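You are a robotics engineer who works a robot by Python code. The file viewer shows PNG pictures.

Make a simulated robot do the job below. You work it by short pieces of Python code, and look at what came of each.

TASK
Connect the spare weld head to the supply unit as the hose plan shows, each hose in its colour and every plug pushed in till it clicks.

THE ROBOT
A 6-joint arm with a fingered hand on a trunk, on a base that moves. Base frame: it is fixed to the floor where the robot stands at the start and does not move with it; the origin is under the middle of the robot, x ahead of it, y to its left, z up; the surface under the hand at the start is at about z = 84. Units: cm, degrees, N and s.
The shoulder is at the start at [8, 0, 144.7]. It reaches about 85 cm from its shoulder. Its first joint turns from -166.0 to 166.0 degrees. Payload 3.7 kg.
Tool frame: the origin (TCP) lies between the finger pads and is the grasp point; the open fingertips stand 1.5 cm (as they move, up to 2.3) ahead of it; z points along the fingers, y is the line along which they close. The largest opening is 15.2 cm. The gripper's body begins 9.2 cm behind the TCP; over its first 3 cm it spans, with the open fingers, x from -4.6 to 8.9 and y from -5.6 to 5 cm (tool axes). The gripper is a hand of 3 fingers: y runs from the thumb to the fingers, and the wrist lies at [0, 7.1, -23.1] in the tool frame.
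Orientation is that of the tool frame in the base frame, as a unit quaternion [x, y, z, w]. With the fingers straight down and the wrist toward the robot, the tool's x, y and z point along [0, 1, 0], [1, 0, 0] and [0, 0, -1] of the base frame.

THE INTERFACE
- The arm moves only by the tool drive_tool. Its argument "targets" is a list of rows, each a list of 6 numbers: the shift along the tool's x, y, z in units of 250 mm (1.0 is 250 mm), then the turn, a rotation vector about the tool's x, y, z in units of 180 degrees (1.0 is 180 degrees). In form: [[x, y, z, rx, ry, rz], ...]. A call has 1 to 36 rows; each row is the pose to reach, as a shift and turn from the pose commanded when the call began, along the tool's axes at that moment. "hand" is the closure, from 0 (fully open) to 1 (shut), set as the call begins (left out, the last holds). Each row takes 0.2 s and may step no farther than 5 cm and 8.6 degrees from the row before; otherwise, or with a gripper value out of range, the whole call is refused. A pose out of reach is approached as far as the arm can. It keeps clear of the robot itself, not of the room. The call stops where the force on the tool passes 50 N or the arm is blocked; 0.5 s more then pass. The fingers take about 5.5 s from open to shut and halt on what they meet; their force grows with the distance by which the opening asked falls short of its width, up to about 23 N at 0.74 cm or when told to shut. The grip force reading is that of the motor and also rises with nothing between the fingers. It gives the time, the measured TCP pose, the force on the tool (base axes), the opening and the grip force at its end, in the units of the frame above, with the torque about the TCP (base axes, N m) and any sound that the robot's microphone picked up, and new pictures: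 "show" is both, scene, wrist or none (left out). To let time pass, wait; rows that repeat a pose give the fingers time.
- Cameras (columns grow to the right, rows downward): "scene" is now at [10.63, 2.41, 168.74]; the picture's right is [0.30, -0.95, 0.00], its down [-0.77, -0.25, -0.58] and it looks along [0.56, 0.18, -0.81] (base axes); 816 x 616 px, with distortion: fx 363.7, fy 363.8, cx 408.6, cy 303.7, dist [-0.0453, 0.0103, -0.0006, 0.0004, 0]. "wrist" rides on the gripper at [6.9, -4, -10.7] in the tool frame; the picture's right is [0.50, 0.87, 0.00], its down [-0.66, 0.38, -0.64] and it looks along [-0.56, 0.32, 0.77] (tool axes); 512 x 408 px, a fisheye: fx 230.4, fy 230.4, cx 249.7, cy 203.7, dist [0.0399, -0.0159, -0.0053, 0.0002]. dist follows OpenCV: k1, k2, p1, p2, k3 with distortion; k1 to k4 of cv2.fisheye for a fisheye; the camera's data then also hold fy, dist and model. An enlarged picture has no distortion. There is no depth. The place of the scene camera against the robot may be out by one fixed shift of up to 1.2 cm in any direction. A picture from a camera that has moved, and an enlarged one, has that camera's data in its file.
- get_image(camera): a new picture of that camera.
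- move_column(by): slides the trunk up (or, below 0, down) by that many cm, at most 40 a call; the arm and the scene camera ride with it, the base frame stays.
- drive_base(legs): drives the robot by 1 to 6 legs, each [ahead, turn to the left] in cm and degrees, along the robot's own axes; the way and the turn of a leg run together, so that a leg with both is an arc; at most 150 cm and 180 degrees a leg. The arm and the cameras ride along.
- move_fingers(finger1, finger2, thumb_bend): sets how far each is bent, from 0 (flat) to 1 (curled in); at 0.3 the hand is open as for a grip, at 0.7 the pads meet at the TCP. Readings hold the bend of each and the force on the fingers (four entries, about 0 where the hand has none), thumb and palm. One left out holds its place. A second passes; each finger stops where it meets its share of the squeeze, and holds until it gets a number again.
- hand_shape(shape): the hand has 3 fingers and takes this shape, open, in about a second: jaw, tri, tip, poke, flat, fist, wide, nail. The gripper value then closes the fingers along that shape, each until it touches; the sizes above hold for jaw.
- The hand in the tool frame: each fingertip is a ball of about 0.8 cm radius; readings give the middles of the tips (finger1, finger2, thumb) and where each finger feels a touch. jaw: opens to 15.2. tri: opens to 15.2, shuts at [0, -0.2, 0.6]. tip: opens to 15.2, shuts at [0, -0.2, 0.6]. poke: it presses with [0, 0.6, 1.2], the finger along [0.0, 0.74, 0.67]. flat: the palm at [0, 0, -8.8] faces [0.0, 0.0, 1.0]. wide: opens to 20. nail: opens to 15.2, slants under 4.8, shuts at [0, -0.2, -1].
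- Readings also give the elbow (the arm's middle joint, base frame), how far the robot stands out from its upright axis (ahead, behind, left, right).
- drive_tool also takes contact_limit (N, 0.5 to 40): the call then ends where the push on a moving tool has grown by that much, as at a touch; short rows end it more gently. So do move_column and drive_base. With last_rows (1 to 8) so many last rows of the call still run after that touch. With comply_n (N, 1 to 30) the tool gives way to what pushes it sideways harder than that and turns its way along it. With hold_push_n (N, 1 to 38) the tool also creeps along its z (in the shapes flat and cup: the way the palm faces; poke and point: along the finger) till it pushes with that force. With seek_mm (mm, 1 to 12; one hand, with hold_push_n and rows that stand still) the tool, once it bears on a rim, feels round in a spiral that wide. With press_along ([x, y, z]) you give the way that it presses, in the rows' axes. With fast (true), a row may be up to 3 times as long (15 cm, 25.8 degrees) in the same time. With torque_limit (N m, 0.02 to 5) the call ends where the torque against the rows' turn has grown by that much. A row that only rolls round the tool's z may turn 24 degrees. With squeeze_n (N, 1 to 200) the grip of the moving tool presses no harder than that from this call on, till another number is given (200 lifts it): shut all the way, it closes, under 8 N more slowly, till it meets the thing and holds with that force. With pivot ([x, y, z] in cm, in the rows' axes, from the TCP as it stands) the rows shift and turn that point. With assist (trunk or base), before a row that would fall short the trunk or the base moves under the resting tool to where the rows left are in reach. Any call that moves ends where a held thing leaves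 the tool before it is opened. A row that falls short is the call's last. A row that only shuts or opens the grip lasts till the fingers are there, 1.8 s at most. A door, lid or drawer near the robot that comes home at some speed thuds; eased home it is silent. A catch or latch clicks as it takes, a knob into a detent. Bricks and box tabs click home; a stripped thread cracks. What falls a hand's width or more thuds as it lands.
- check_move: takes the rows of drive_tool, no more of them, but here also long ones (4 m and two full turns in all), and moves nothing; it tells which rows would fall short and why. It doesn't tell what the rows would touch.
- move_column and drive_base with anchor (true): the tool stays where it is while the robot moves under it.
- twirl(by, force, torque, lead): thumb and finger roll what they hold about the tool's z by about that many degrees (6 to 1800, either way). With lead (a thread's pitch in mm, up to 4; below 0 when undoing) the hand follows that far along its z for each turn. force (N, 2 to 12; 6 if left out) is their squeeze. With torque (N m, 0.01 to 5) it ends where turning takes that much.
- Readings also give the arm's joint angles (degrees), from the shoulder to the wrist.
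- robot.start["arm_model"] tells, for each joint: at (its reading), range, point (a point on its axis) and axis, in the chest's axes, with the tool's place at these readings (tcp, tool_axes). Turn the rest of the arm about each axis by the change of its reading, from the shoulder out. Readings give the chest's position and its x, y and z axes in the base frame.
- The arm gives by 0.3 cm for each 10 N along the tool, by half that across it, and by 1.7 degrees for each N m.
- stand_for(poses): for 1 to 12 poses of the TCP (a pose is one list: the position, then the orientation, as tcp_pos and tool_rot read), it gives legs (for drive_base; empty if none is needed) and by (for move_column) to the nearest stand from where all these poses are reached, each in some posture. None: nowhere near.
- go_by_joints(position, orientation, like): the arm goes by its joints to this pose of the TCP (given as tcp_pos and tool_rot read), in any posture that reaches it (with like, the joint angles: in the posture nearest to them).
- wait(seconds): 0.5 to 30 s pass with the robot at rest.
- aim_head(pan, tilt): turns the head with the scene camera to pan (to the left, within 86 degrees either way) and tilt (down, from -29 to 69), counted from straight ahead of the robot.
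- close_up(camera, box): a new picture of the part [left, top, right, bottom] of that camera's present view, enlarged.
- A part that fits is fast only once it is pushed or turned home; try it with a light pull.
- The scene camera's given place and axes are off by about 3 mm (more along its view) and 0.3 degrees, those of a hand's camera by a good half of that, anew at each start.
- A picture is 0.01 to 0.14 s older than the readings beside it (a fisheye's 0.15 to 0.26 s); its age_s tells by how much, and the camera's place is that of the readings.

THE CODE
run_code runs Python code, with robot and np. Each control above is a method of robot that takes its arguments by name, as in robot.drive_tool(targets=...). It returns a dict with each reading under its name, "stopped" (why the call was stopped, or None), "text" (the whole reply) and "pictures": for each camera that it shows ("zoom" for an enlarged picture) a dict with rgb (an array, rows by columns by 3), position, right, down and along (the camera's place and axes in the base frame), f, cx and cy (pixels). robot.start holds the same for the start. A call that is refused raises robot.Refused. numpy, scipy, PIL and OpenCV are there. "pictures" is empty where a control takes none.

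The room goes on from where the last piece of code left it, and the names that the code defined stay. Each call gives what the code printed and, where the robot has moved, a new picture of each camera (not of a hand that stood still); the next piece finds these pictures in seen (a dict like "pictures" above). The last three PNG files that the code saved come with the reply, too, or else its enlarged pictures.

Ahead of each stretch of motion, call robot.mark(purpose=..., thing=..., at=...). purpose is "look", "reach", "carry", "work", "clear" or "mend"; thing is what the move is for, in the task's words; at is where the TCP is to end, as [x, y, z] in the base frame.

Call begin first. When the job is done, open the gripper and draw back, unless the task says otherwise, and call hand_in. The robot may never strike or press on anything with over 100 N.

Request:
begin()

```text
The code runs in /workdir/runs/start0.
time: 0.0
tcp_pos: [52.68, -10.43, 92.29]
tool_rot: [0.707, 0.707, 0.0, 0.0]
wrist_force: [1.1, -1.0, 0.2]
ft_torque: [-0.02, 0.01, -0.01]
finger_gap: 15.17
gripper_force: 0.2
shape: jaw
bend: [0.3, 0.3, 0.3]
finger forces: [0.0, 0.1, 0.0, 0.1, 0.0, 0.0]
fingertips: [[7.21, 4.2, 0.56], [-7.28, 4.13, 0.68], [-0.06, -8.37, 0.69]]
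joint angles: [11.4, 49.4, 0.0, 26.6, -8.1, -115.2, -12.3]
elbow: [35.59, -5.74, 125.2]
trunk travel left (down, up): [-80.7, 3.3]
robot x, y, heading: [-0.15, -0.35, 0.1]
stands out: [65.3, 26.8, 30.4, 30.4]
chest position: [-0.0, -0.03, 144.67]
chest axes: [[1.0, 0.0, 0.0], [0.0, 1.0, 0.0], [0.0, 0.0, 1.0]]
head pan, tilt: [17.6, 54.2]
at 0 s; pictures: scene, wrist
```

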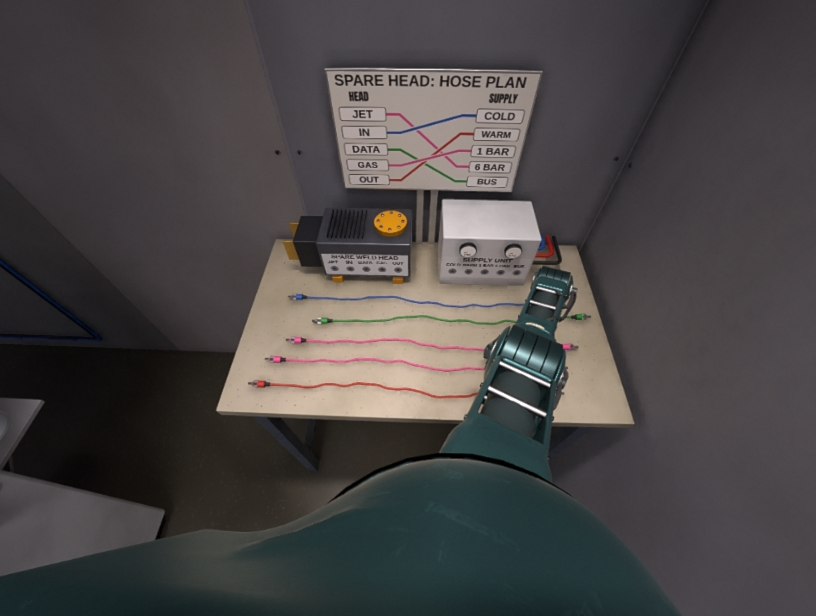

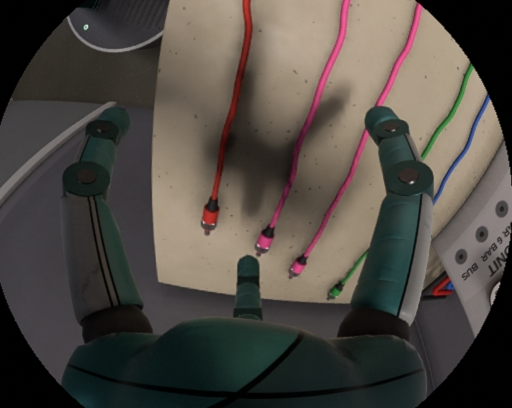

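```python
from PIL import Image
import json
print(robot.start.keys())
print(robot.start['arm_model'])
for k,p in robot.start['pictures'].items():
    print(k,{a:b for a,b in p.items() if a!='rgb'})
def cu(cam,box,name):
    r=robot.close_up(camera=cam,box=box)
    p=r['pictures']['zoom']
    Image.fromarray(p['rgb']).save(name+'.png')
    return p
z1=cu('scene',[310,55,560,205],'z1')
z2=cu('scene',[280,190,430,300],'z2')
z3=cu('scene',[420,190,570,300],'z3')
print({a:b for a,b in z2.items() if a!='rgb'}, z2['rgb'].shape)
```

```text
dict_keys(['stopped', 'text', 'time', 'tcp_pos', 'tool_rot', 'wrist_force', 'ft_torque', 'finger_gap', 'gripper_force', 'shape', 'bend', 'finger forces', 'fingertips', 'joint angles', 'elbow', 'trunk travel left (down, up)', 'robot x, y, heading', 'stands out', 'chest position', 'chest axes', 'head pan, tilt', 'pictures', 'arm_model'])
{'at': [11.44, 49.37, 0.0, 26.58, -8.09, -115.17, -12.27], 'range': [[-164.0, 164.0], [-66.0, 124.0], [0.0, 0.0], [2.0, 147.0], [-164.0, 164.0], [-115.0, 55.0], [-172.0, 172.0]], 'point': [[7.99, 0.01, 9.83], [7.99, 0.01, 0.01], [15.61, -1.54, -6.66], [35.62, -5.59, -19.56], [42.75, -7.03, -24.99], [59.67, -10.45, -29.31], [55.17, -10.45, -34.67]], 'axis': [[0.0, 0.0, -1.0], [-0.1983, -0.9801, 0.0], [0.0, 0.0, 0.0], [-0.1983, -0.9801, 0.0], [0.9508, -0.1924, -0.2427], [-0.1629, -0.9771, 0.1366], [-0.6427, 0.0, -0.7661]], 'slides': [False, False, False, False, False, False, False], 'tcp': [52.6, -10.45, -52.36], 'tool_axes': [[0.0, 1.0, 0.0], [1.0, 0.0, 0.0001], [0.0001, 0.0, -1.0]]}
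scene {'position': array([ 10.63,   2.41, 168.74]), 'right': array([ 0.3027, -0.9531,  0.    ]), 'down': array([-0.773 , -0.2454, -0.5849]), 'along': array([ 0.5575,  0.1771, -0.8111]), 'f': 363.7, 'cx': 408.6, 'cy': 303.7, 'fy': 363.8, 'dist': array([-0.0453,  0.0103, -0.0006,  0.0004,  0.    ]), 'model': 'radial', 'age_s': 0.017}
wrist {'position': array([ 48.71,  -3.62, 103.  ]), 'right': array([8.665e-01, 4.991e-01, 1.000e-04]), 'down': array([ 0.3822, -0.6639,  0.6427]), 'along': array([ 0.3209, -0.5569, -0.7661]), 'f': 230.4, 'cx': 249.7, 'cy': 203.7, 'fy': 230.4, 'dist': array([ 0.0399, -0.0159, -0.0053,  0.0002]), 'model': 'fisheye', 'age_s': 0.245}
{'position': array([ 10.63,   2.41, 168.74]), 'right': array([ 0.3027, -0.9531,  0.    ]), 'down': array([-0.773 , -0.2454, -0.5849]), 'along': array([ 0.5575,  0.1771, -0.8111]), 'f': 1961.1, 'cx': 700.4, 'cy': 625.1, 'age_s': 0.017} (612, 816, 3)
at 0 s; pictures: z1.png, z2.png, z3.png
```

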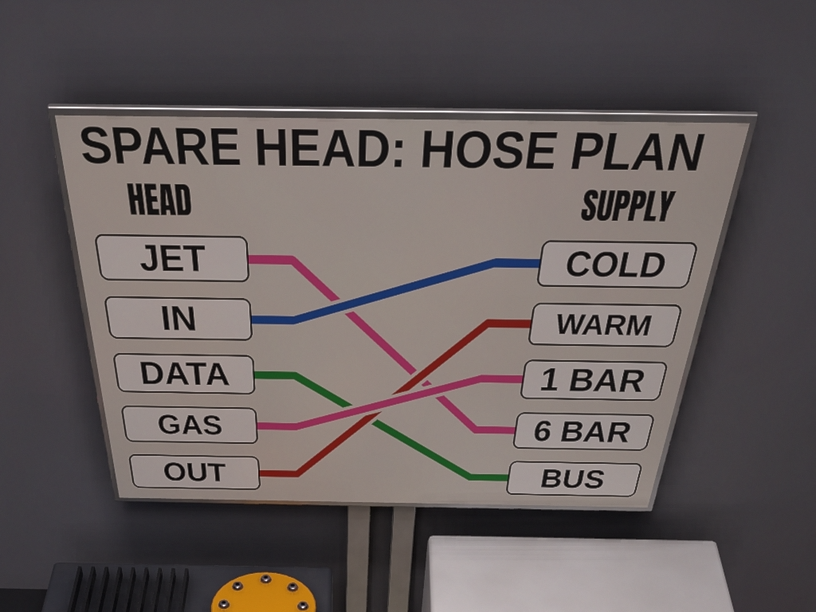

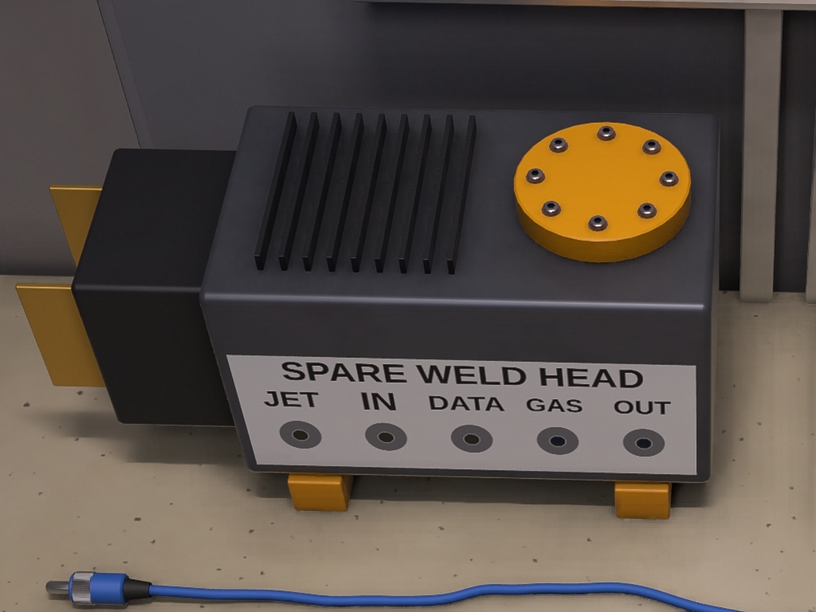

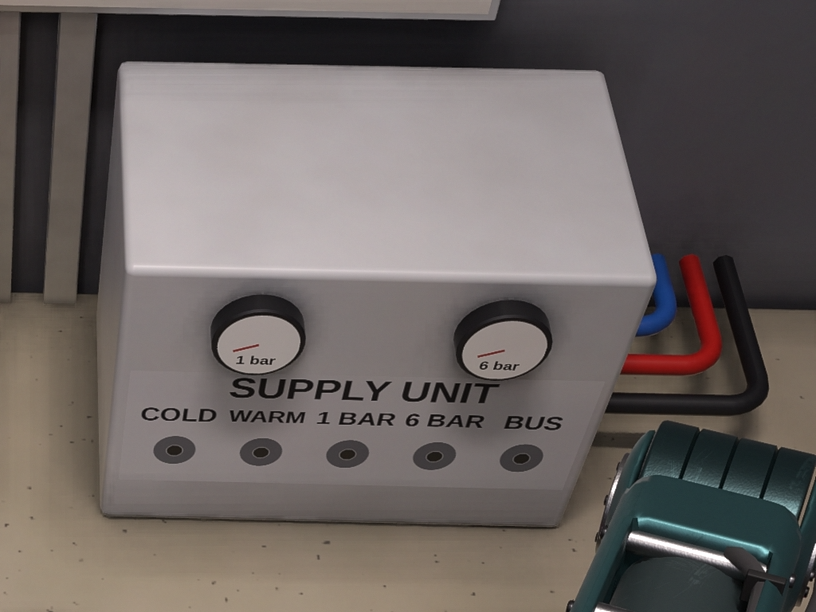

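```python
z4=cu('scene',[230,280,380,400],'z4')
z5=cu('scene',[500,280,650,430],'z5')
z6=cu('wrist',[180,180,360,320],'z6')
```

```text
at 0 s; pictures: z4.png, z5.png, z6.png
```

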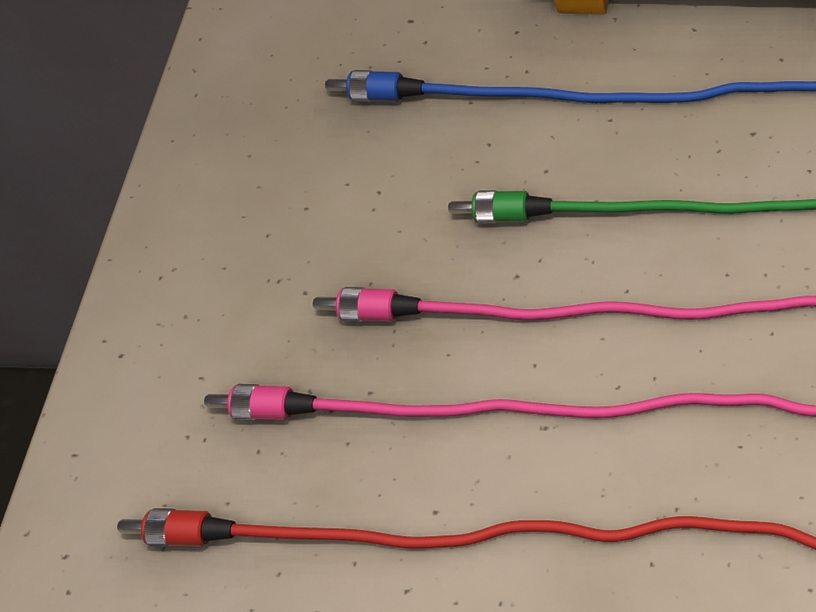

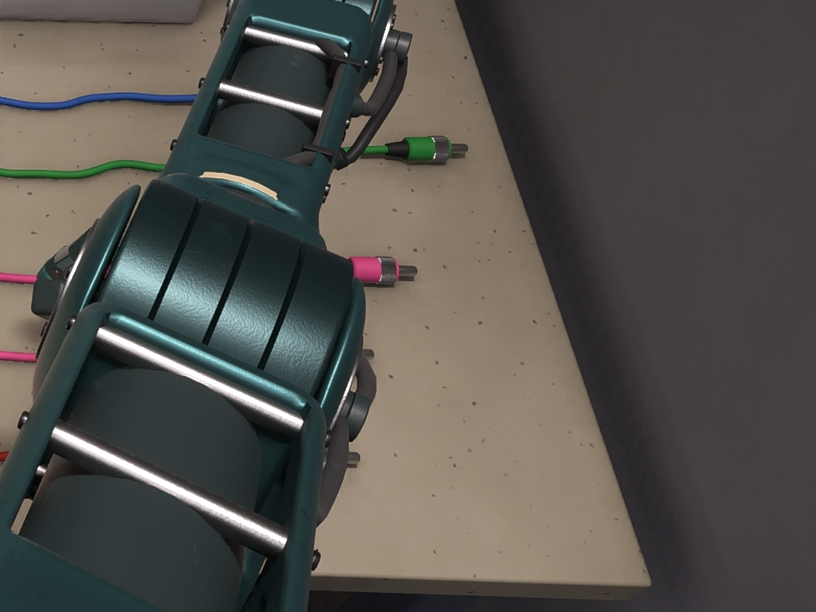

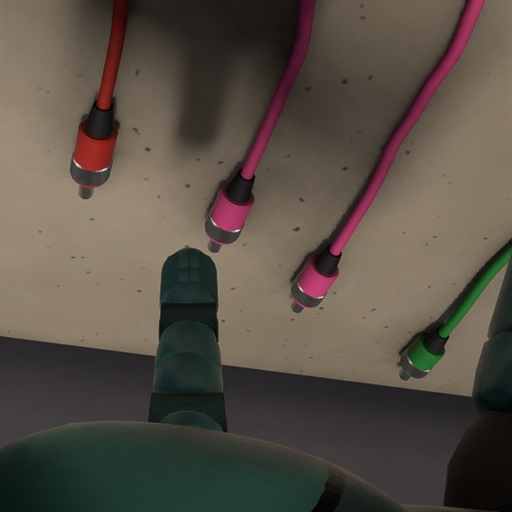

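```python
import cv2
from scipy.spatial.transform import Rotation as Rot
np.set_printoptions(precision=2,suppress=True,linewidth=150)
def ray(p,u,v):
    fx=p['f'];fy=p.get('fy',fx)
    if 'dist' in p and p.get('model') in('radial','fisheye'):
        K=np.array([[fx,0,p['cx']],[0,fy,p['cy']],[0,0,1.]])
        pt=np.array([[[u,v]]],float)
        if p['model']=='fisheye': x,y=cv2.fisheye.undistortPoints(pt,K,np.array(p['dist']))[0,0]
        else: x,y=cv2.undistortPoints(pt,K,np.array(p['dist']))[0,0]
    else: x=(u-p['cx'])/fx;y=(v-p['cy'])/fy
    d=x*np.array(p['right'])+y*np.array(p['down'])+np.array(p['along'])
    return np.array(p['position'],float),d/np.linalg.norm(d)
def onz(p,u,v,z):
    o,d=ray(p,u,v);return o+d*(z-o[2])/d[2]
def onplane(p,u,v,P,n):
    o,d=ray(p,u,v);return o+d*np.dot(P-o,n)/np.dot(d,n)
def tri(*obs):
    A=np.zeros((3,3));b=np.zeros(3);L=[]
    for p,u,v in obs:
        o,d=ray(p,u,v);M=np.eye(3)-np.outer(d,d);A+=M;b+=M@o;L.append((o,M))
    X=np.linalg.solve(A,b)
    return X,[round(float(np.linalg.norm(M@(X-o))),2) for o,M in L]
def proj(p,X):
    X=np.array(X,float)-p['position'];c=np.array([X@p['right'],X@p['down'],X@p['along']])
    fx=p['f'];fy=p.get('fy',fx)
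    K=np.array([[fx,0,p['cx']],[0,fy,p['cy']],[0,0,1.]])
    if p.get('model')=='fisheye': return cv2.fisheye.projectPoints(c.reshape(1,1,3),np.zeros(3),np.zeros(3),K,np.array(p['dist']))[0][0,0]
    if p.get('model')=='radial': return cv2.projectPoints(c.reshape(1,1,3),np.zeros(3),np.zeros(3),K,np.array(p['dist']))[0][0,0]
    return np.array([fx*c[0]/c[2]+p['cx'],fy*c[1]/c[2]+p['cy']])
S0=robot.start['pictures']['scene'];W0=robot.start['pictures']['wrist']
print('green R tip',tri((z5,467,148),(z6,403,378)))
print('pink1 R tip',tri((z5,417,271),(z6,295,311)))
print('red R tip',tri((z5,360,459),(z6,85,196)))
for n,(u,v) in dict(fl=(217,411),fr=(634,423),bl=(276,240),br=(578,246)).items(): print(n,onz(S0,u,v,84))
for n,pts in dict(blue=[(325,86),(348,86),(401,87),(424,88)],green=[(448,207),(473,206),(528,206),(552,206)],p1=[(313,303),(338,304),(394,305),(420,306)],p2=[(204,401),(229,401),(290,403),(315,404)],red=[(118,526),(143,526),(207,528),(234,529)]).items():
    P=[onz(z4,u,v,84.9) for u,v in pts];print(n,*P,[round(np.linalg.norm(P[i+1]-P[i]),2) for i in range(3)])
print('supply bottom',onz(z3,101,517,84),onz(z3,558,527,84))
print('feet',onz(z2,292,510,84),onz(z2,669,518,84))
z7=cu('wrist',[420,170,512,300],'z7')
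z8=cu('scene',[240,370,290,400],'z8')
```

```text
green R tip (array([ 79.35, -29.08,  85.16]), [0.13, 0.13])
pink1 R tip (array([ 68.42, -26.25,  85.02]), [0.14, 0.14])
red R tip (array([ 54.3 , -23.72,  84.51]), [0.12, 0.12])
fl [24.66 55.15 84.  ]
fr [ 51.85 -40.33  84.  ]
bl [80.36 70.69 84.  ]
br [107.9  -24.98  84.  ]
blue [59.98 54.79 84.9 ] [60.38 53.53 84.9 ] [61.23 50.6  84.9 ] [61.56 49.32 84.9 ] [np.float64(1.32), np.float64(3.05), np.float64(1.33)]
green [54.62 44.34 84.9 ] [55.1  43.07 84.9 ] [56.01 40.2  84.9 ] [56.4  38.95 84.9 ] [np.float64(1.36), np.float64(3.01), np.float64(1.31)]
p1 [47.01 48.4  84.9 ] [47.35 47.12 84.9 ] [48.19 44.28 84.9 ] [48.55 42.94 84.9 ] [np.float64(1.33), np.float64(2.96), np.float64(1.38)]
p2 [40.21 50.87 84.9 ] [40.59 49.65 84.9 ] [41.43 46.64 84.9 ] [41.76 45.4  84.9 ] [np.float64(1.27), np.float64(3.13), np.float64(1.28)]
red [32.97 51.31 84.9 ] [33.34 50.15 84.9 ] [34.2  47.12 84.9 ] [34.55 45.84 84.9 ] [np.float64(1.22), np.float64(3.14), np.float64(1.33)]
supply bottom [78.66 14.53 84.  ] [85.64 -9.82 84.  ]
feet [69.52 44.95 84.  ] [75.33 24.79 84.  ]
at 0 s; pictures: z7.png, z8.png
```

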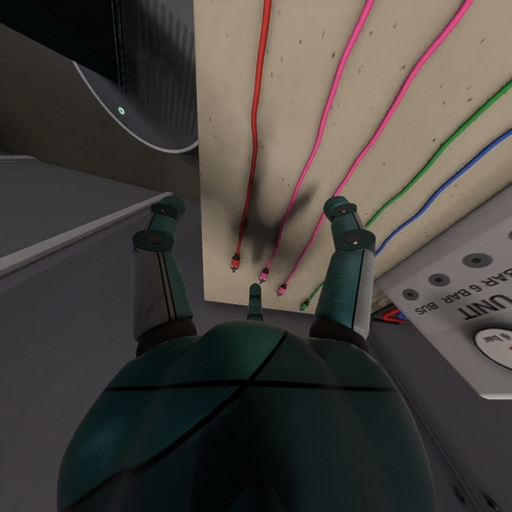

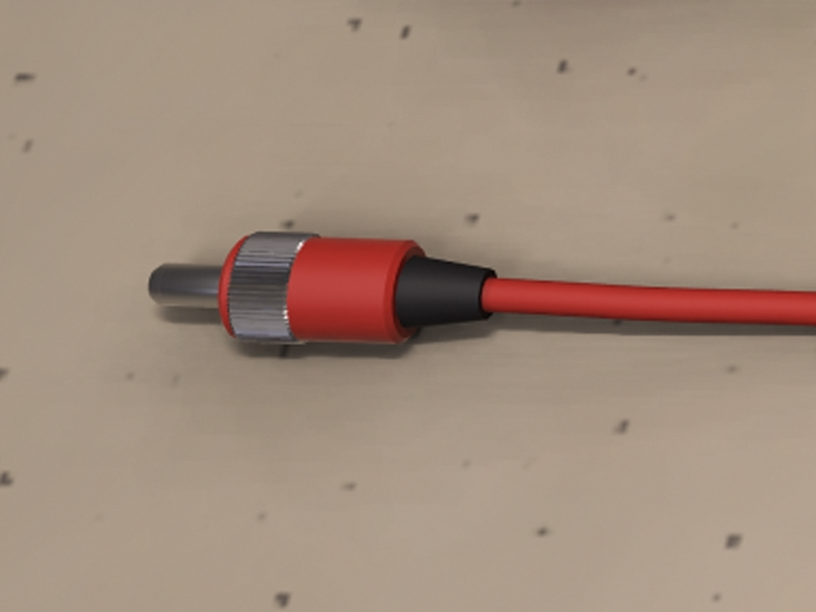

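```python
TH=np.radians(16.0)
RT=np.array([[np.cos(TH),-np.sin(TH),0],[np.sin(TH),np.cos(TH),0],[0,0,1]])
eA,eL,eZ=RT.T
T=lambda X:RT.T@np.array(X,float)
B=lambda X:RT@np.array(X,float)
P=B([79.6,0,84])
for n,(u,v) in dict(COLD=(174,450),WARM=(261,452.5),B1=(347.5,454),B6=(434.5,456),BUS=(521.5,458),topl=(127,271),topr=(655,281),g1top=(258,294),g1l=(211,330),g1r=(305,330)).items(): print(n,T(onplane(z3,u,v,P,eA)))
for n,(u,v) in dict(JET=(300.5,435),IN=(386,437),DATA=(471.5,439),GAS=(557.5,441),OUT=(643.5,443),topl=(202,296),topr=(712,305),botl=(247,470),botr=(708,482)).items(): print(n,T(onplane(z2,u,v,P,eA)))
for d in (1,1.5,2): print(d,[T(onplane(z3,u,v,B([79.6-d,0,84]),eA)) for u,v in [(260,312),(260,376),(215,345),(305,345)]])
im=Image.fromarray(W0['rgb']).resize((1536,1224),Image.LANCZOS);im.save('w.png')
z9=cu('scene',[440,250,620,470],'z9')
```

```text
COLD [ 79.6  -11.21  89.8 ]
WARM [ 79.6  -15.84  89.75]
B1 [ 79.6  -20.42  89.78]
B6 [ 79.6  -25.04  89.77]
BUS [ 79.6  -29.64  89.76]
topl [ 79.6   -7.7  102.74]
topr [ 79.6  -32.85 102.77]
g1top [ 79.6  -14.14 101.39]
g1l [ 79.6  -12.15  98.87]
g1r [ 79.6  -16.77  99.  ]
JET [79.6  22.65 89.9 ]
IN [79.6  18.08 89.89]
DATA [79.6  13.52 89.87]
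GAS [79.6   8.94 89.86]
OUT [79.6   4.36 89.85]
topl [ 79.6   25.82 100.08]
topr [ 79.6    0.76 100.17]
botl [79.6  26.08 86.91]
botr [79.6   0.92 86.74]
1 [array([ 78.6 , -14.2 , 101.17]), array([ 78.6 , -14.79,  96.71]), array([ 78.6 , -12.3 ,  98.85]), array([ 78.6 , -16.69,  98.98])]
1.5 [array([ 78.1 , -14.1 , 101.67]), array([ 78.1 , -14.69,  97.24]), array([ 78.1 , -12.21,  99.37]), array([ 78.1 , -16.58,  99.49])]
2 [array([ 77.6 , -14.  , 102.17]), array([ 77.6 , -14.58,  97.77]), array([ 77.6 , -12.13,  99.88]), array([ 77.6 , -16.46, 100.01])]
at 0 s; pictures: w.png, z9.png
```

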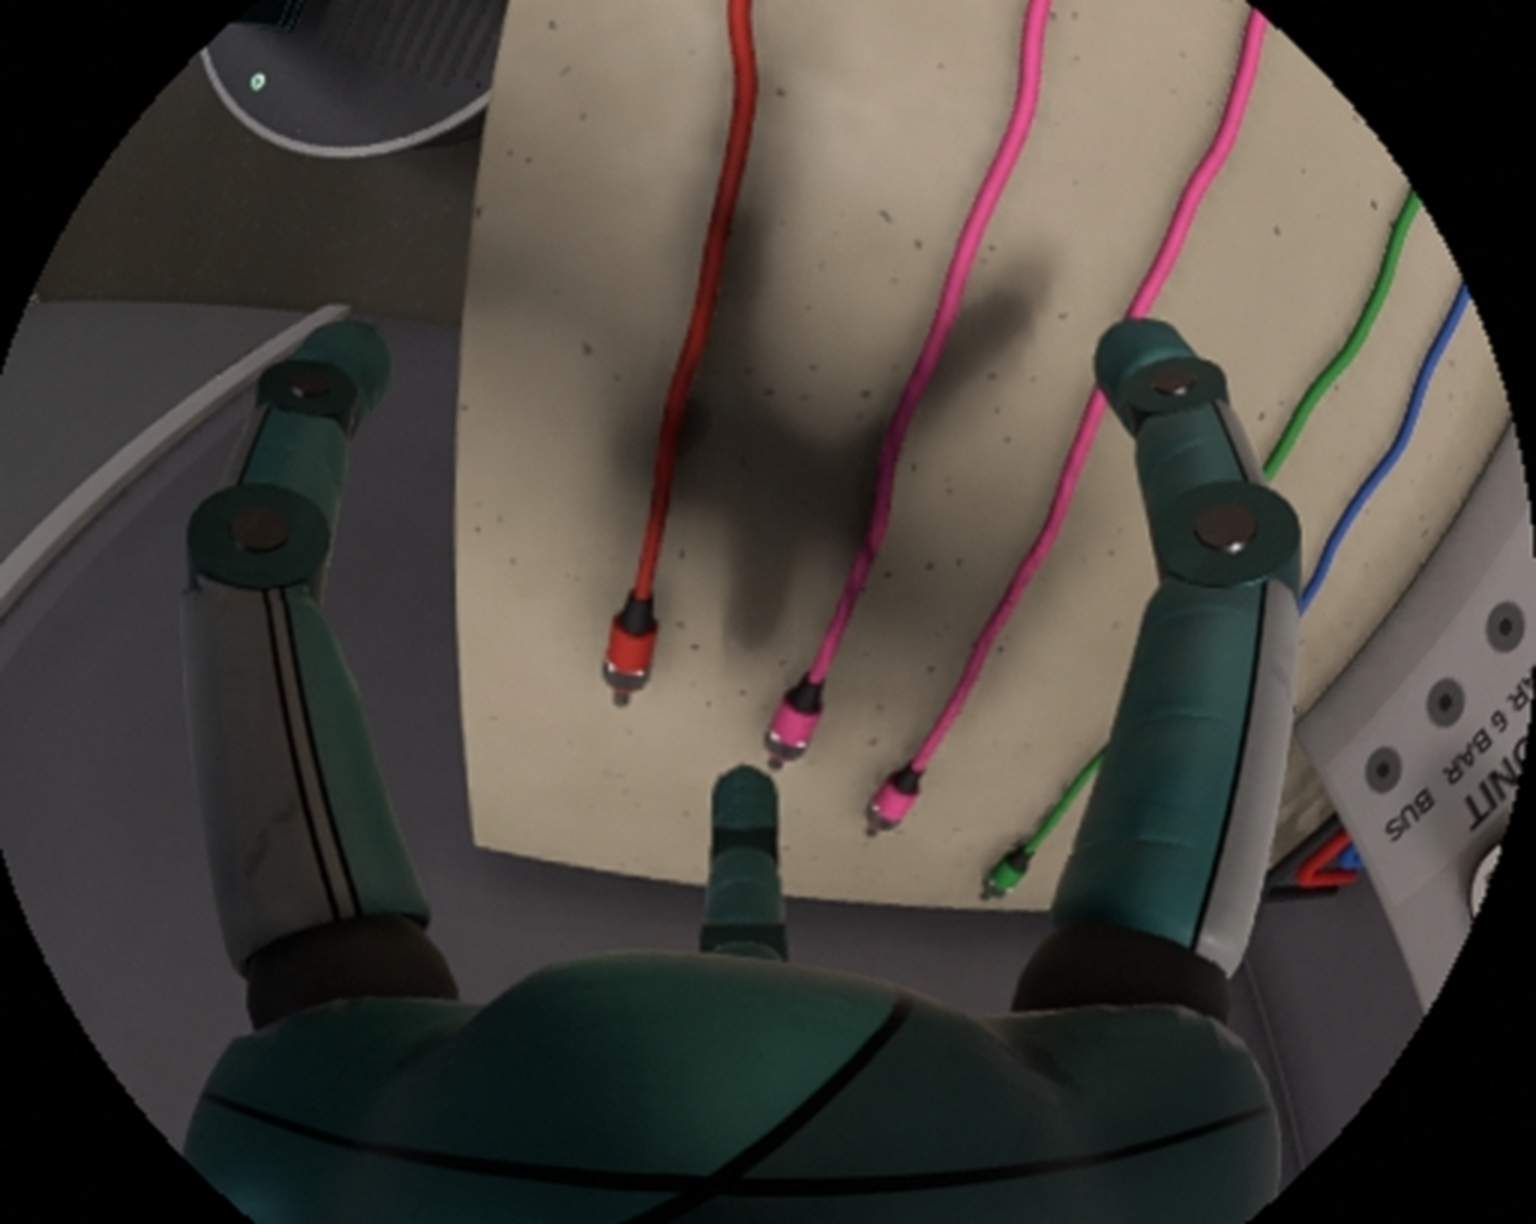

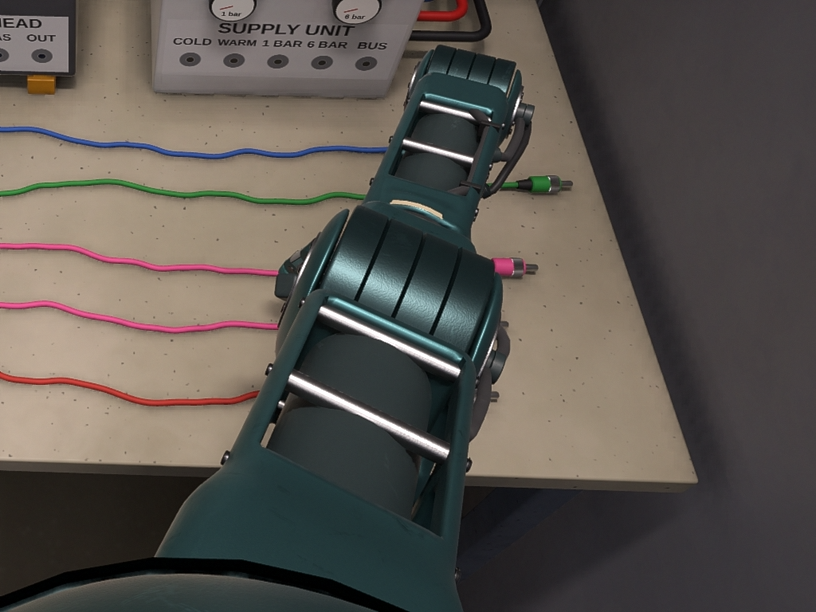

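```python
st=robot.start
Rt0=Rot.from_quat(st['tool_rot']).as_matrix();p0=np.array(st['tcp_pos'])
def totool(pic,p,R):
    q=dict(pic);q['position']=R.T@(np.array(pic['position'])-p)
    for k in('right','down','along'): q[k]=R.T@np.array(pic[k])
    return q
Wt=totool(W0,p0,Rt0);print({k:Wt[k] for k in('position','right','down','along')})
rad=np.array([np.cos(np.radians(30)),.5,0]);nrm=np.array([.5,-np.cos(np.radians(30)),0])
for n,(u,v,o) in dict(pip=(1226,528,1.0),dip=(1172,382,.9),tip=(1140,362,0),base=(1125,990,0)).items():
    X=onplane(Wt,u/3-.33,v/3-.33,nrm*o,nrm);print(n,X@rad,X[2])
for n,a,b in [('BUS',(521.5,458),(1382,770)),('6',(434.5,456),(1445,702)),('1',(347.5,454),(1505,626))]:
    X,e=tri((z3,*a),(W0,b[0]/3-.33,b[1]/3-.33));print(n,T(X),e)
for n,(u,v) in dict(red=(621,700),p2=(775,765),p1=(871,830),green=(988,894)).items(): print(n,T(onz(W0,u/3,v/3,84.85)))
AM=st['arm_model']
q0=np.array(AM['at']);PT=np.array(AM['point']);AX=np.array(AM['axis']);RG=np.array(AM['range'])
def fk(q,all=False):
    R=np.eye(3);t=np.zeros(3);pts=[]
    for i in range(7):
        pts.append(R@PT[i]+t)
        if i==2: continue
        Ri=Rot.from_rotvec(AX[i]/np.linalg.norm(AX[i])*np.radians(q[i]-q0[i])).as_matrix()
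        t=t+R@(PT[i]-Ri@PT[i]);R=R@Ri
    p=R@np.array(AM['tcp'])+t;Rt=R@np.array(AM['tool_axes']).T
    return (p,Rt,pts) if all else (p,Rt)
print(fk(q0))
print(np.linalg.norm(PT[3]-PT[1]),np.linalg.norm(PT[5]-PT[3]))
for e in(2,10,26.58,90,147):
    q=q0.copy();q[3]=e;pts=fk(q,True)[2];print(e,np.linalg.norm(pts[5]-pts[1]))
```

```text
{'position': array([  6.81,  -3.97, -10.71]), 'right': array([ 0.5 ,  0.87, -0.  ]), 'down': array([-0.66,  0.38, -0.64]), 'along': array([-0.56,  0.32,  0.77])}
pip 6.843328757201737 -4.930612255890244
dip 7.981908389798084 -1.496177809940603
tip 8.496169987660029 0.9897006126488979
base 3.8967967380141593 -8.995306800822778
BUS [ 79.17 -29.49  90.25] [0.02, 0.02]
6 [ 79.16 -24.91  90.27] [0.02, 0.02]
1 [ 79.19 -20.36  90.26] [0.05, 0.05]
red [ 45.73 -37.29  84.85]
p2 [ 52.65 -39.79  84.85]
p1 [ 58.72 -43.91  84.85]
green [ 68.79 -49.78  84.85]
(array([ 52.6 , -10.45, -52.36]), array([[ 0.,  1.,  0.],
       [ 1.,  0.,  0.],
       [ 0.,  0., -1.]]))
34.31853435098882 26.402359743022977
2 60.42140719347054
10 60.69330415322383
26.58 60.331553933244585
90 47.93124824753403
147 25.041174962596795
at 0 s; pictures: none, as the robot has not moved
```

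```python
from scipy.optimize import least_squares
IDX=[0,1,3,4,5,6]
def Rz(d): return Rot.from_euler('z',d,degrees=True).as_matrix()
def ik(p,R,chest,hd,seed):
    Rc=Rz(hd);pc=Rc.T@(np.array(p)-chest);Rcc=Rc.T@R
    def f(x):
        q=np.zeros(7);q[IDX]=x;a,b=fk(q)
        return np.r_[a-pc,30*Rot.from_matrix(b@Rcc.T).as_rotvec()]
    x0=np.clip(np.array(seed,float)[IDX],RG[IDX,0]+.1,RG[IDX,1]-.1)
    s=least_squares(f,x0,bounds=(RG[IDX,0],RG[IDX,1]),max_nfev=40)
    q=np.zeros(7);q[IDX]=s.x;return q,np.linalg.norm(s.fun)
def Rgrip(yaw,tau):
    # yaw: table-frame heading of the plug; thumb up
    f=B([np.cos(np.radians(yaw)),np.sin(np.radians(yaw)),0]);t=np.radians(tau)
    z=f*np.sin(t)-eZ*np.cos(t);y=-(f*np.cos(t)+eZ*np.sin(t));return np.c_[np.cross(y,z),y,z]
PIN=np.array([0,.92,.9])
poses={'bL':((72.8,32.5,85),80),'gL':((64.8,24,85),90),'rL':((45.9,36.7,85),90),'bR':((72.7,-37.7,85),-82),'gR':((68.3,-46,85),-90),'rR':((45.7,-34,85),-90),
'JET':((77,22.6,90),0),'OUT':((77,4.4,90),0),'COLD':((77,-11.2,90),0),'BUS':((77,-29.6,90),0)}
seeds={'L':[0,30,0,60,110,-80,90],'R':[0,30,0,60,-110,-80,-90],'H':[0,30,0,60,40,40,140],'S':[0,30,0,60,-40,40,-140]}
for a in(7,10,13):
  for zc in(106,114,122):
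    print('--',a,zc)
    for n,(P,yw) in poses.items():
        R=Rgrip(yw,53);p=B(P)-R@PIN
        best=[]
        for k,sd in seeds.items():
            q,e=ik(p,R,B([a,-1.5,zc]),16,sd)
            if e<.05: best.append(np.round(q[IDX]).astype(int).tolist())
        print(n,[list(x) for x in set(map(tuple,best))])
```

```text
-- 7 106
bL [[-12, 53, 58, 85, -68, 112]]
gL [[-3, 43, 79, 91, -86, 122]]
rL [[-26, 22, 121, 70, -72, 146]]
bR [[14, 56, 52, -86, -68, -108]]
gR [[22, 60, 43, -88, -68, -103]]
rR [[17, 19, 126, -77, -78, -146]]
JET [[-32, 42, 95, -42, -51, -152], [-32, 42, 94, 138, 51, 28]]
OUT []
COLD [[14, 35, 110, 17, -53, 170]]
BUS [[36, 45, 88, -131, 51, -34], [36, 45, 88, 49, -51, 146]]
-- 7 114
bL [[-12, 51, 45, 91, -68, 95]]
gL [[-3, 38, 70, 92, -86, 109]]
rL [[-26, 14, 113, 76, -67, 129]]
bR [[14, 55, 37, -93, -68, -91]]
gR [[22, 65, 13, -98, -69, -77]]
rR [[17, 10, 118, -81, -74, -129]]
JET [[-32, 35, 89, -51, -43, -140], [-32, 35, 89, 129, 43, 40]]
OUT [[-9, 25, 106, -13, -40, -170]]
COLD [[14, 26, 105, 22, -40, 164]]
BUS [[36, 38, 82, 58, -43, 133], [36, 38, 82, -122, 43, -47]]
-- 7 122
bL []
gL [[-3, 38, 54, 93, -87, 92]]
rL [[-26, 9, 101, 83, -64, 111]]
bR []
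gR []
rR [[17, 5, 106, -86, -73, -111]]
JET [[-32, 30, 79, -66, -35, -120], [-32, 30, 79, 114, 35, 60]]
OUT [[-9, 19, 97, 159, 25, 18], [-9, 19, 97, -21, -25, -162]]
COLD [[14, 21, 95, 33, -26, 151], [14, 21, 95, -147, 26, -29]]
BUS [[36, 34, 72, -106, 37, -68], [36, 34, 72, 74, -37, 112]]
-- 10 106
bL [[-13, 47, 71, 82, -69, 119]]
gL [[-3, 38, 89, 90, -86, 127]]
rL [[-29, 19, 127, 67, -72, 149]]
bR [[15, 49, 66, -83, -68, -116]]
gR [[23, 52, 59, -84, -67, -113]]
rR [[19, 16, 133, -75, -77, -149]]
JET [[-34, 39, 102, -42, -55, -155]]
OUT []
COLD [[15, 32, 117, 18, -57, 171]]
BUS [[38, 42, 95, 49, -55, 149], [38, 42, 95, -131, 55, -31]]
-- 10 114
bL [[-13, 43, 61, 87, -67, 104]]
gL [[-3, 33, 81, 91, -86, 113]]
rL [[-29, 10, 119, 74, -66, 131]]
bR [[15, 46, 55, -88, -67, -101]]
gR [[23, 50, 47, -90, -67, -97]]
rR [[19, 6, 124, -80, -73, -131]]
JET [[-34, 31, 96, 130, 46, 38], [-34, 31, 96, -50, -46, -142]]
OUT [[-9, 21, 114, -14, -43, -170]]
COLD [[15, 22, 112, 22, -43, 164]]
BUS [[38, 34, 90, 57, -47, 136], [38, 34, 90, -123, 47, -44]]
-- 10 122
bL [[-13, 44, 41, 95, -68, 84]]
gL [[-3, 31, 67, 93, -86, 98]]
rL [[-29, 5, 107, 82, -62, 113]]
bR [[15, 49, 32, -97, -68, -79]]
gR []
rR [[19, 0, 112, -85, -71, -112]]
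JET [[-34, 26, 87, -64, -38, -124], [-34, 26, 87, 116, 38, 56]]
OUT [[-9, 15, 104, -20, -27, -162]]
COLD [[15, 16, 102, -148, 29, -28], [15, 16, 102, 32, -29, 152]]
BUS [[38, 30, 80, 71, -40, 117], [38, 30, 80, -109, 40, -63]]
-- 13 106
bL [[-14, 42, 81, 79, -69, 125]]
gL [[-3, 34, 98, 90, -85, 132]]
rL [[-32, 16, 133, 64, -71, 152]]
bR [[16, 44, 77, -80, -68, -123]]
gR [[25, 47, 71, -81, -67, -119]]
rR [[21, 12, 138, -73, -77, -152]]
JET [[-36, 36, 108, -43, -59, -156]]
OUT []
COLD [[16, 29, 124, 19, -61, 172]]
BUS [[40, 39, 102, 49, -58, 151]]
-- 13 114
bL [[-14, 37, 73, 85, -67, 110]]
gL [[-3, 28, 90, 91, -86, 117]]
rL [[-32, 6, 124, 71, -64, 133]]
bR [[16, 39, 68, -85, -67, -108]]
gR [[25, 43, 61, -87, -65, -104]]
rR [[21, 2, 129, -78, -72, -132]]
JET [[-36, 27, 103, -51, -49, -144], [-36, 27, 103, 129, 49, 36]]
OUT [[-10, 17, 120, -14, -46, -171]]
COLD [[16, 19, 118, 23, -46, 165]]
BUS [[40, 31, 96, 57, -50, 138], [40, 31, 96, -123, 50, -42]]
-- 13 122
bL [[-14, 36, 57, 92, -66, 92]]
gL [[-3, 25, 77, 92, -86, 102]]
rL [[-32, 0, 112, 80, -60, 114]]
bR [[16, 39, 52, -93, -66, -89]]
gR [[25, 44, 42, -95, -66, -84]]
rR [[21, -4, 117, -84, -69, -113]]
JET [[-36, 22, 94, 117, 41, 54], [-36, 22, 94, -63, -41, -126]]
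OUT [[-10, 10, 111, -21, -30, -162]]
COLD [[16, 11, 109, -148, 31, -28], [16, 11, 109, 32, -32, 152]]
BUS [[40, 26, 87, -111, 44, -60], [40, 26, 87, 69, -44, 120]]
at 0 s; pictures: none, as the robot has not moved
```

```python
za=cu('scene',[230,380,630,560],'za')
im=Image.fromarray(np.clip(za['rgb'].astype(float)*2.2,0,255).astype(np.uint8));im.save('za.png')
zb=cu('wrist',[60,0,200,70],'zb')
Image.fromarray(np.clip(zb['rgb'].astype(float)*1.8,0,255).astype(np.uint8)).save('zb.png')
print(T(onz(S0,317,470,0)))
for z in(15,25,35): print(z,[onz(W0,u/3,v/3,z) for u,v in[(205,55),(260,130),(340,152),(430,135),(487,98),(290,28)]])
for a,zc in((14.6,126),(14.6,129),(17,129)):
    print('--',a,zc)
    for n,(P,yw) in poses.items():
        R=Rgrip(yw,53);p=B(P)-R@PIN
        s=1 if n in('bL','gL','rL','JET','OUT') else -1
        ch=B([a,-2.4,zc])
        q,e=ik(p,R,ch,16,[0,30,0,80,95*s,-60 if len(n)==2 else 20,85*s])
        pts=fk(q,True)[2]
        print(n,np.round(q),round(e,2),'elbow',T(ch+Rz(16)@pts[3]),'wrist',T(ch+Rz(16)@pts[5]))
```

```text
[42.39 40.1   0.  ]
15 [array([-26.5 , -19.54,  15.  ]), array([-11.77, -27.96,  15.  ]), array([  2.22, -27.4 ,  15.  ]), array([ 13.89, -21.25,  15.  ]), array([ 19.05, -14.32,  15.  ]), array([-12.59, -13.26,  15.  ])]
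25 [array([-17.95, -17.73,  25.  ]), array([ -4.9, -25.2,  25. ]), array([  7.5, -24.7,  25. ]), array([ 17.85, -19.24,  25.  ]), array([ 22.42, -13.1 ,  25.  ]), array([ -5.63, -12.16,  25.  ])]
35 [array([ -9.41, -15.92,  35.  ]), array([  1.97, -22.43,  35.  ]), array([ 12.79, -21.99,  35.  ]), array([ 21.8 , -17.24,  35.  ]), array([ 25.79, -11.89,  35.  ]), array([  1.34, -11.07,  35.  ])]
-- 14.6 126
bL [-15.  34.   0.  52.  95. -65.  85.] 0.0 elbow [43.83  3.3  99.66] wrist [68.84 10.02 94.5 ]
gL [ -5.  22.   0.  73.  93. -85.  95.] 0.0 elbow [38.52 -1.05 95.64] wrist [64.8   1.17 94.5 ]
rL [-35.  -2.   0. 106.  84. -55. 104.] 0.0 elbow [24.37 -1.16 91.76] wrist [45.9  13.87 94.5 ]
bR [ 15.  36.   0.  49. -96. -67. -83.] 0.0 elbow [ 44.69  -8.38 100.45] wrist [ 69.53 -15.09  94.5 ]
gR [ 24.  41.   0.  39. -98. -67. -78.] 0.0 elbow [ 45.42 -12.77 102.58] wrist [ 68.3  -23.17  94.5 ]
rR [  21.   -8.    0.  112.  -88.  -69. -103.] 0.0 elbow [21.15 -1.86 91.73] wrist [ 45.7  -11.17  94.5 ]
JET [-38.  19.   0.  89. 107.  40.  66.] 0.0 elbow [33.8   6.47 94.81] wrist [54.17 22.6  99.5 ]
OUT [-12.   6.   0. 108. 148.  23.  29.] 0.0 elbow [29.31 -0.95 92.39] wrist [54.17  4.4  99.5 ]
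COLD [  16.    6.    0.  107. -141.   25.  -36.] 0.0 elbow [29.65 -4.37 92.48] wrist [ 54.17 -11.2   99.5 ]
BUS [  41.   21.    0.   85. -104.   42.  -69.] 0.0 elbow [ 34.4  -12.57  95.44] wrist [ 54.17 -29.6   99.5 ]
-- 14.6 129
bL [-15.  36.   0.  41.  99. -66.  75.] 0.0 elbow [ 44.92   3.59 103.64] wrist [68.84 10.02 94.5 ]
gL [ -5.  23.   0.  66.  93. -85.  88.] 0.0 elbow [38.85 -1.03 98.82] wrist [64.8   1.17 94.5 ]
rL [-35.  -2.   0. 100.  89. -55.  97.] 0.0 elbow [24.25 -1.24 94.75] wrist [45.9  13.87 94.5 ]
bR [  15.   39.    0.   35. -100.  -69.  -72.] 0.0 elbow [ 46.05  -8.74 104.78] wrist [ 69.52 -15.09  94.5 ]
gR [  24.   50.    0.   13. -104.  -70.  -60.] 0.17 elbow [ 48.33 -14.12 109.57] wrist [ 68.13 -23.14  94.62]
rR [ 21.  -9.   0. 106. -90. -69. -96.] 0.0 elbow [21.02 -1.8  94.73] wrist [ 45.7  -11.17  94.5 ]
JET [-38.  18.   0.  84. 100.  39.  75.] 0.0 elbow [33.52  6.25 97.65] wrist [54.17 22.6  99.5 ]
OUT [-12.   5.   0. 102. 138.  18.  40.] 0.0 elbow [28.69 -1.09 95.26] wrist [54.17  4.4  99.5 ]
COLD [  16.    5.    0.  101. -130.   21.  -47.] 0.0 elbow [29.05 -4.2  95.35] wrist [ 54.17 -11.2   99.5 ]
BUS [ 41.  21.   0.  80. -97.  41. -78.] 0.0 elbow [ 34.18 -12.39  98.3 ] wrist [ 54.17 -29.6   99.5 ]
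-- 17 129
bL [-16.  30.   0.  53.  97. -65.  81.] 0.0 elbow [ 44.25   3.05 101.13] wrist [68.84 10.02 94.5 ]
gL [ -5.  18.   0.  73.  93. -85.  91.] 0.0 elbow [38.68 -1.17 97.57] wrist [64.8   1.17 94.5 ]
rL [-38.  -6.   0. 103.  88. -52.  97.] 0.0 elbow [25.07 -2.34 94.69] wrist [45.9  13.87 94.5 ]
bR [ 16.  32.   0.  50. -97. -67. -79.] 0.0 elbow [ 45.13  -8.14 101.82] wrist [ 69.53 -15.09  94.5 ]
gR [ 26.  37.   0.  40. -99. -66. -74.] 0.0 elbow [ 46.04 -12.5  103.86] wrist [ 68.3  -23.17  94.5 ]
rR [ 23. -12.   0. 109. -90. -67. -96.] 0.0 elbow [21.39 -0.88 94.91] wrist [ 45.7  -11.17  94.5 ]
JET [-41.  15.   0.  88. 101.  41.  73.] 0.0 elbow [34.22  5.5  96.91] wrist [54.17 22.6  99.5 ]
OUT [-13.   1.   0. 107. 137.  19.  40.] 0.0 elbow [28.85 -1.5  94.92] wrist [54.17  4.4  99.5 ]
COLD [  17.    2.    0.  106. -129.   22.  -48.] 0.0 elbow [29.26 -3.69 94.98] wrist [ 54.17 -11.2   99.5 ]
BUS [ 43.  17.   0.  85. -98.  43. -76.] 0.0 elbow [ 34.91 -11.65  97.49] wrist [ 54.17 -29.6   99.5 ]
at 0 s; pictures: za.png, zb.png
```

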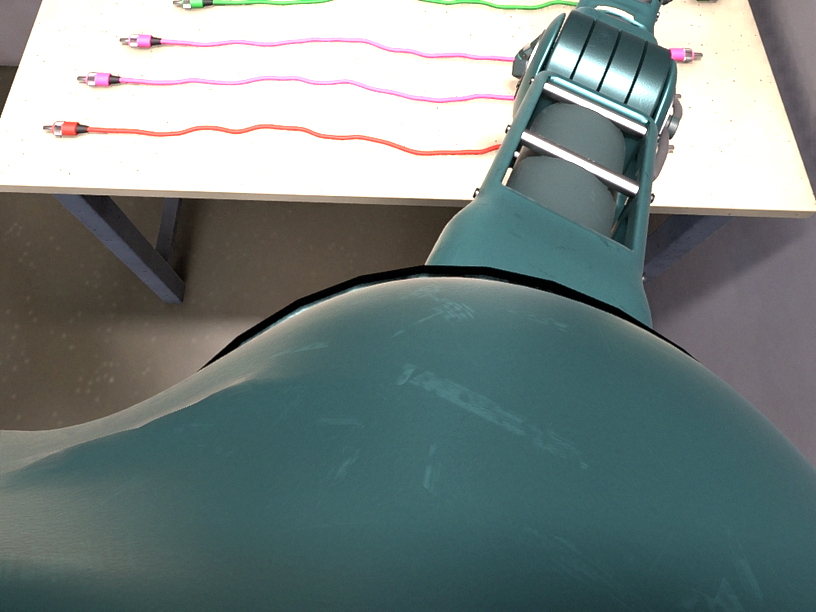

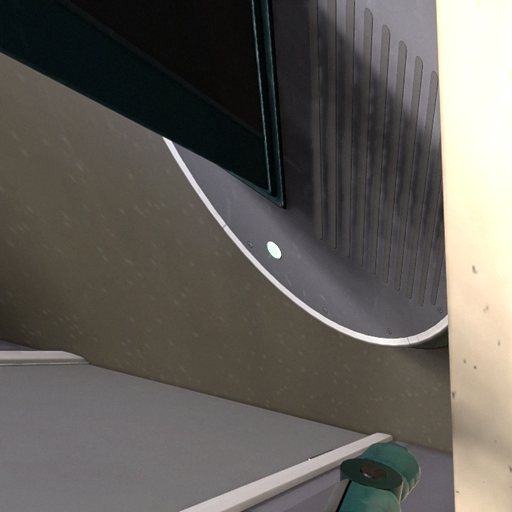

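```python
from scipy.spatial.transform import Slerp
from scipy.interpolate import PchipInterpolator
LAST=[robot.start]
def state():
    r=LAST[0];ca=r['robot x, y, heading'][2]
    return np.array(r['tcp_pos'],float),Rot.from_quat(r['tool_rot']).as_matrix(),np.array(r['joint angles'],float),np.array(r['chest position'],float),ca
def rep(r,full=False):
    LAST[0]=r
    if full: print(r['text']);return r
    ex={k:v for k,v in r.items() if k not in robot.start}
    print('t',r['time'],'stop',r['stopped'],'tcpT',T(r['tcp_pos']),'F',T(r['wrist_force']),'ff',r['finger forces'],'bend',r['bend'],ex)
    return r
def rows_for(poses,p0=None,R0=None):
    if p0 is None: p0,R0=state()[:2]
    return [list(map(float,np.r_[R0.T@(p-p0)/25,Rot.from_matrix(R0.T@R).as_rotvec()/np.pi])) for p,R in poses]
def wfk(q,ch,hd):
    p,R,pts=fk(q,True);Rc=Rz(hd);return ch+Rc@p,Rot.from_matrix(Rc@R).as_matrix(),[ch+Rc@x for x in pts]
def resample(path,ds=3.6,da=7.0):
    c=[0]
    for (p,R),(p2,R2) in zip(path[:-1],path[1:]):
        c.append(c[-1]+max(np.linalg.norm(p2-p)/ds,np.degrees(Rot.from_matrix(R.T@R2).magnitude())/da,1e-6))
    c=np.array(c);L=c[-1]
    n=int(np.ceil(L+1.2));w=np.ones(n)
    if n>=2: w[0]=.55;w[-1]=.4
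    if n>=5: w[-2]=.85
    s=np.minimum(np.cumsum(w)/w.sum()*L,L)
    P=np.array([p for p,R in path]);sl=Slerp(c,Rot.from_matrix(np.array([R for p,R in path])))
    return [(np.array([np.interp(x,c,P[:,k]) for k in range(3)]),sl(x).as_matrix()) for x in s]
p,R,q,ch,hd=state()
Rg=Rgrip(-82,53);pg=B([71,-37.7,94])-Rg@PIN
qg,e=ik(pg,Rg,B([19,-3,131]),16,[0,30,0,80,-95,-60,-85]);print(qg,e)
q[5]=-114.9
path=[wfk(q+(qg-q)*s,ch,hd)[:2] for s in np.linspace(0,1,40)];path[0]=(p,R)
ps=resample(path);print(len(ps),[T(x[0]) for x in ps])
print(robot.check_move(targets=rows_for(ps))['text'])
if min(x[0][2] for x in ps)>91.5:
    robot.mark(purpose='reach',thing='blue hose, right plug',at=list(map(float,pg)))
    r=rep(robot.drive_tool(targets=rows_for(ps),hand=0.72),True)
```

```text
[  16.5    22.54    0.     80.91  -87.13  -65.49 -103.43] 9.906115165925309e-11
19 [array([ 48.18, -25.48,  92.07]), array([ 48.72, -27.35,  91.77]), array([ 49.15, -29.17,  91.67]), array([ 49.45, -30.92,  91.77]), array([ 49.61, -32.61,  92.04]), array([ 49.63, -34.24,  92.47]), array([ 49.51, -35.79,  93.06]), array([ 49.26, -37.28,  93.8 ]), array([ 48.87, -38.7 ,  94.67]), array([ 48.35, -40.04,  95.67]), array([ 47.71, -41.32,  96.81]), array([ 46.96, -42.51,  98.09]), array([ 46.12, -43.61,  99.5 ]), array([ 45.18, -44.61, 101.04]), array([ 44.17, -45.5 , 102.71]), array([ 43.09, -46.27, 104.5 ]), array([ 41.97, -46.9 , 106.41]), array([ 40.99, -47.32, 108.12]), array([ 40.52, -47.48, 108.95])]
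every row is in reach
fingertips at the last pose, as now bent (base frame): [[44.4, -33.5, 105.2], [58.9, -31.4, 105.2], [52.7, -40.0, 115.3]]
time: 4.3
tcp_pos: [51.88, -34.56, 109.12]
tool_rot: [-0.062, 0.893, -0.444, 0.031]
wrist_force: [0.0, -0.3, 0.5]
ft_torque: [0.01, -0.02, -0.02]
finger_gap: 4.3
gripper_force: 0.1
shape: jaw
bend: [0.59, 0.59, 0.59]
finger forces: [0.0, 0.0, 0.0, 0.0, 0.0, 0.1]
fingertips: [[2.48, 1.57, 0.57], [-2.55, 1.47, 0.6], [0.05, -2.91, 0.6]]
joint angles: [16.5, 22.5, 0.0, 81.4, -86.9, -65.6, -104.0]
elbow: [23.82, -4.51, 114.72]
joints allow a turn about the tool's z of: [90.0, -50.0]
trunk travel left (down, up): [-80.7, 3.3]
robot x, y, heading: [-0.15, -0.35, 0.1]
stands out: [57.8, 26.8, 30.4, 37.9]
chest position: [-0.01, -0.03, 144.67]
chest axes: [[1.0, 0.0, 0.0], [0.0, 1.0, 0.0001], [0.0, -0.0001, 1.0]]
head pan, tilt: [17.6, 54.2]
at 4 s; pictures: scene, wrist
```

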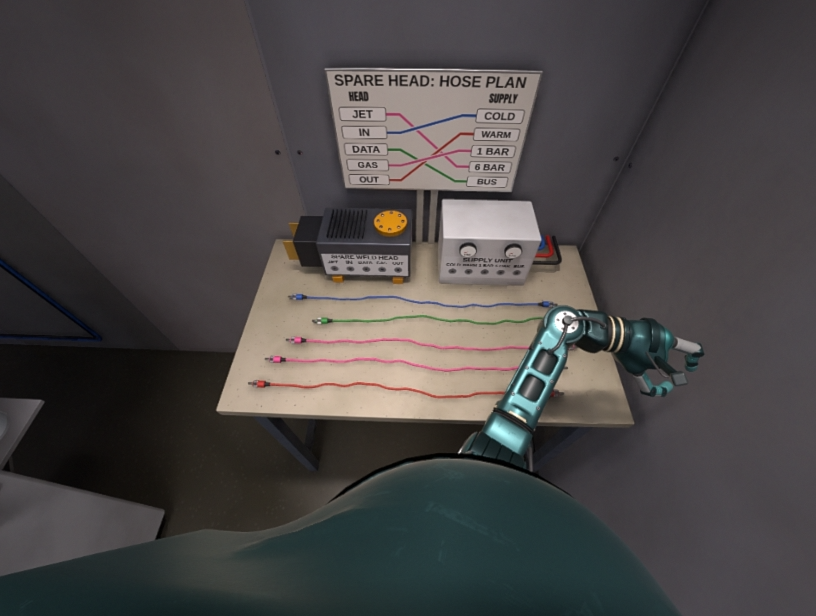

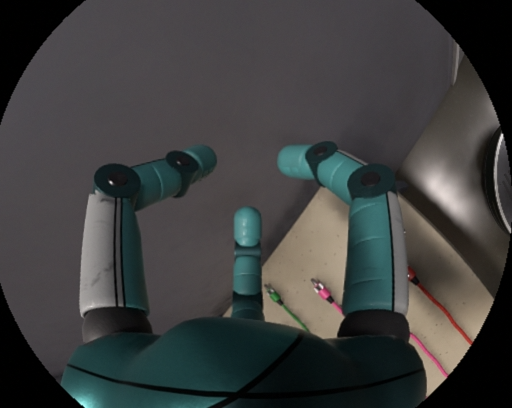

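```python
S1=seen['scene'];W1=seen['wrist']
zc_=cu('scene',[530,280,720,420],'zc')
zd=cu('scene',[520,285,580,330],'zd')
p,R,q,ch,hd=state();Wt=totool(W1,p,R);print(Wt['position'])
for n,(u,v,o) in dict(pip=(371,179,1.0),dip=(321,151,.9),tip=(293,161,0)).items():
    X=onplane(Wt,u,v,nrm*o,nrm);print(n,X@rad,X[2])
for t in LAST[0]['fingertips']: print(proj(Wt,t),proj(zc_,p+R@np.array(t)))
print(proj(zc_,W1['position']),proj(zc_,p+R@np.array([0,7.1,-23.1])))
print('wall corner',T(onplane(S1,583,240,B([97,0,0]),eA)),T(onplane(S1,690,30,B([97,0,0]),eA)))
Image.fromarray(W1['rgb']).resize((1536,1224),Image.LANCZOS).save('w.png')
```

```text
[  6.84  -3.87 -10.63]
pip 5.6798017639780625 -4.29629338691801
dip 4.535234253330365 -0.9787900663752414
tip 2.943247349719332 0.776949075924172
[294.24 164.48] [576.96 451.82]
[248.4  219.48] [552.14 348.35]
[203.88 162.19] [679.99 375.14]
[622.13 417.43] [125.89 211.  ]
wall corner [ 97.   -54.48  86.58] [ 97.   -54.03 144.22]
at 4 s; pictures: zc.png, zd.png, w.png
```

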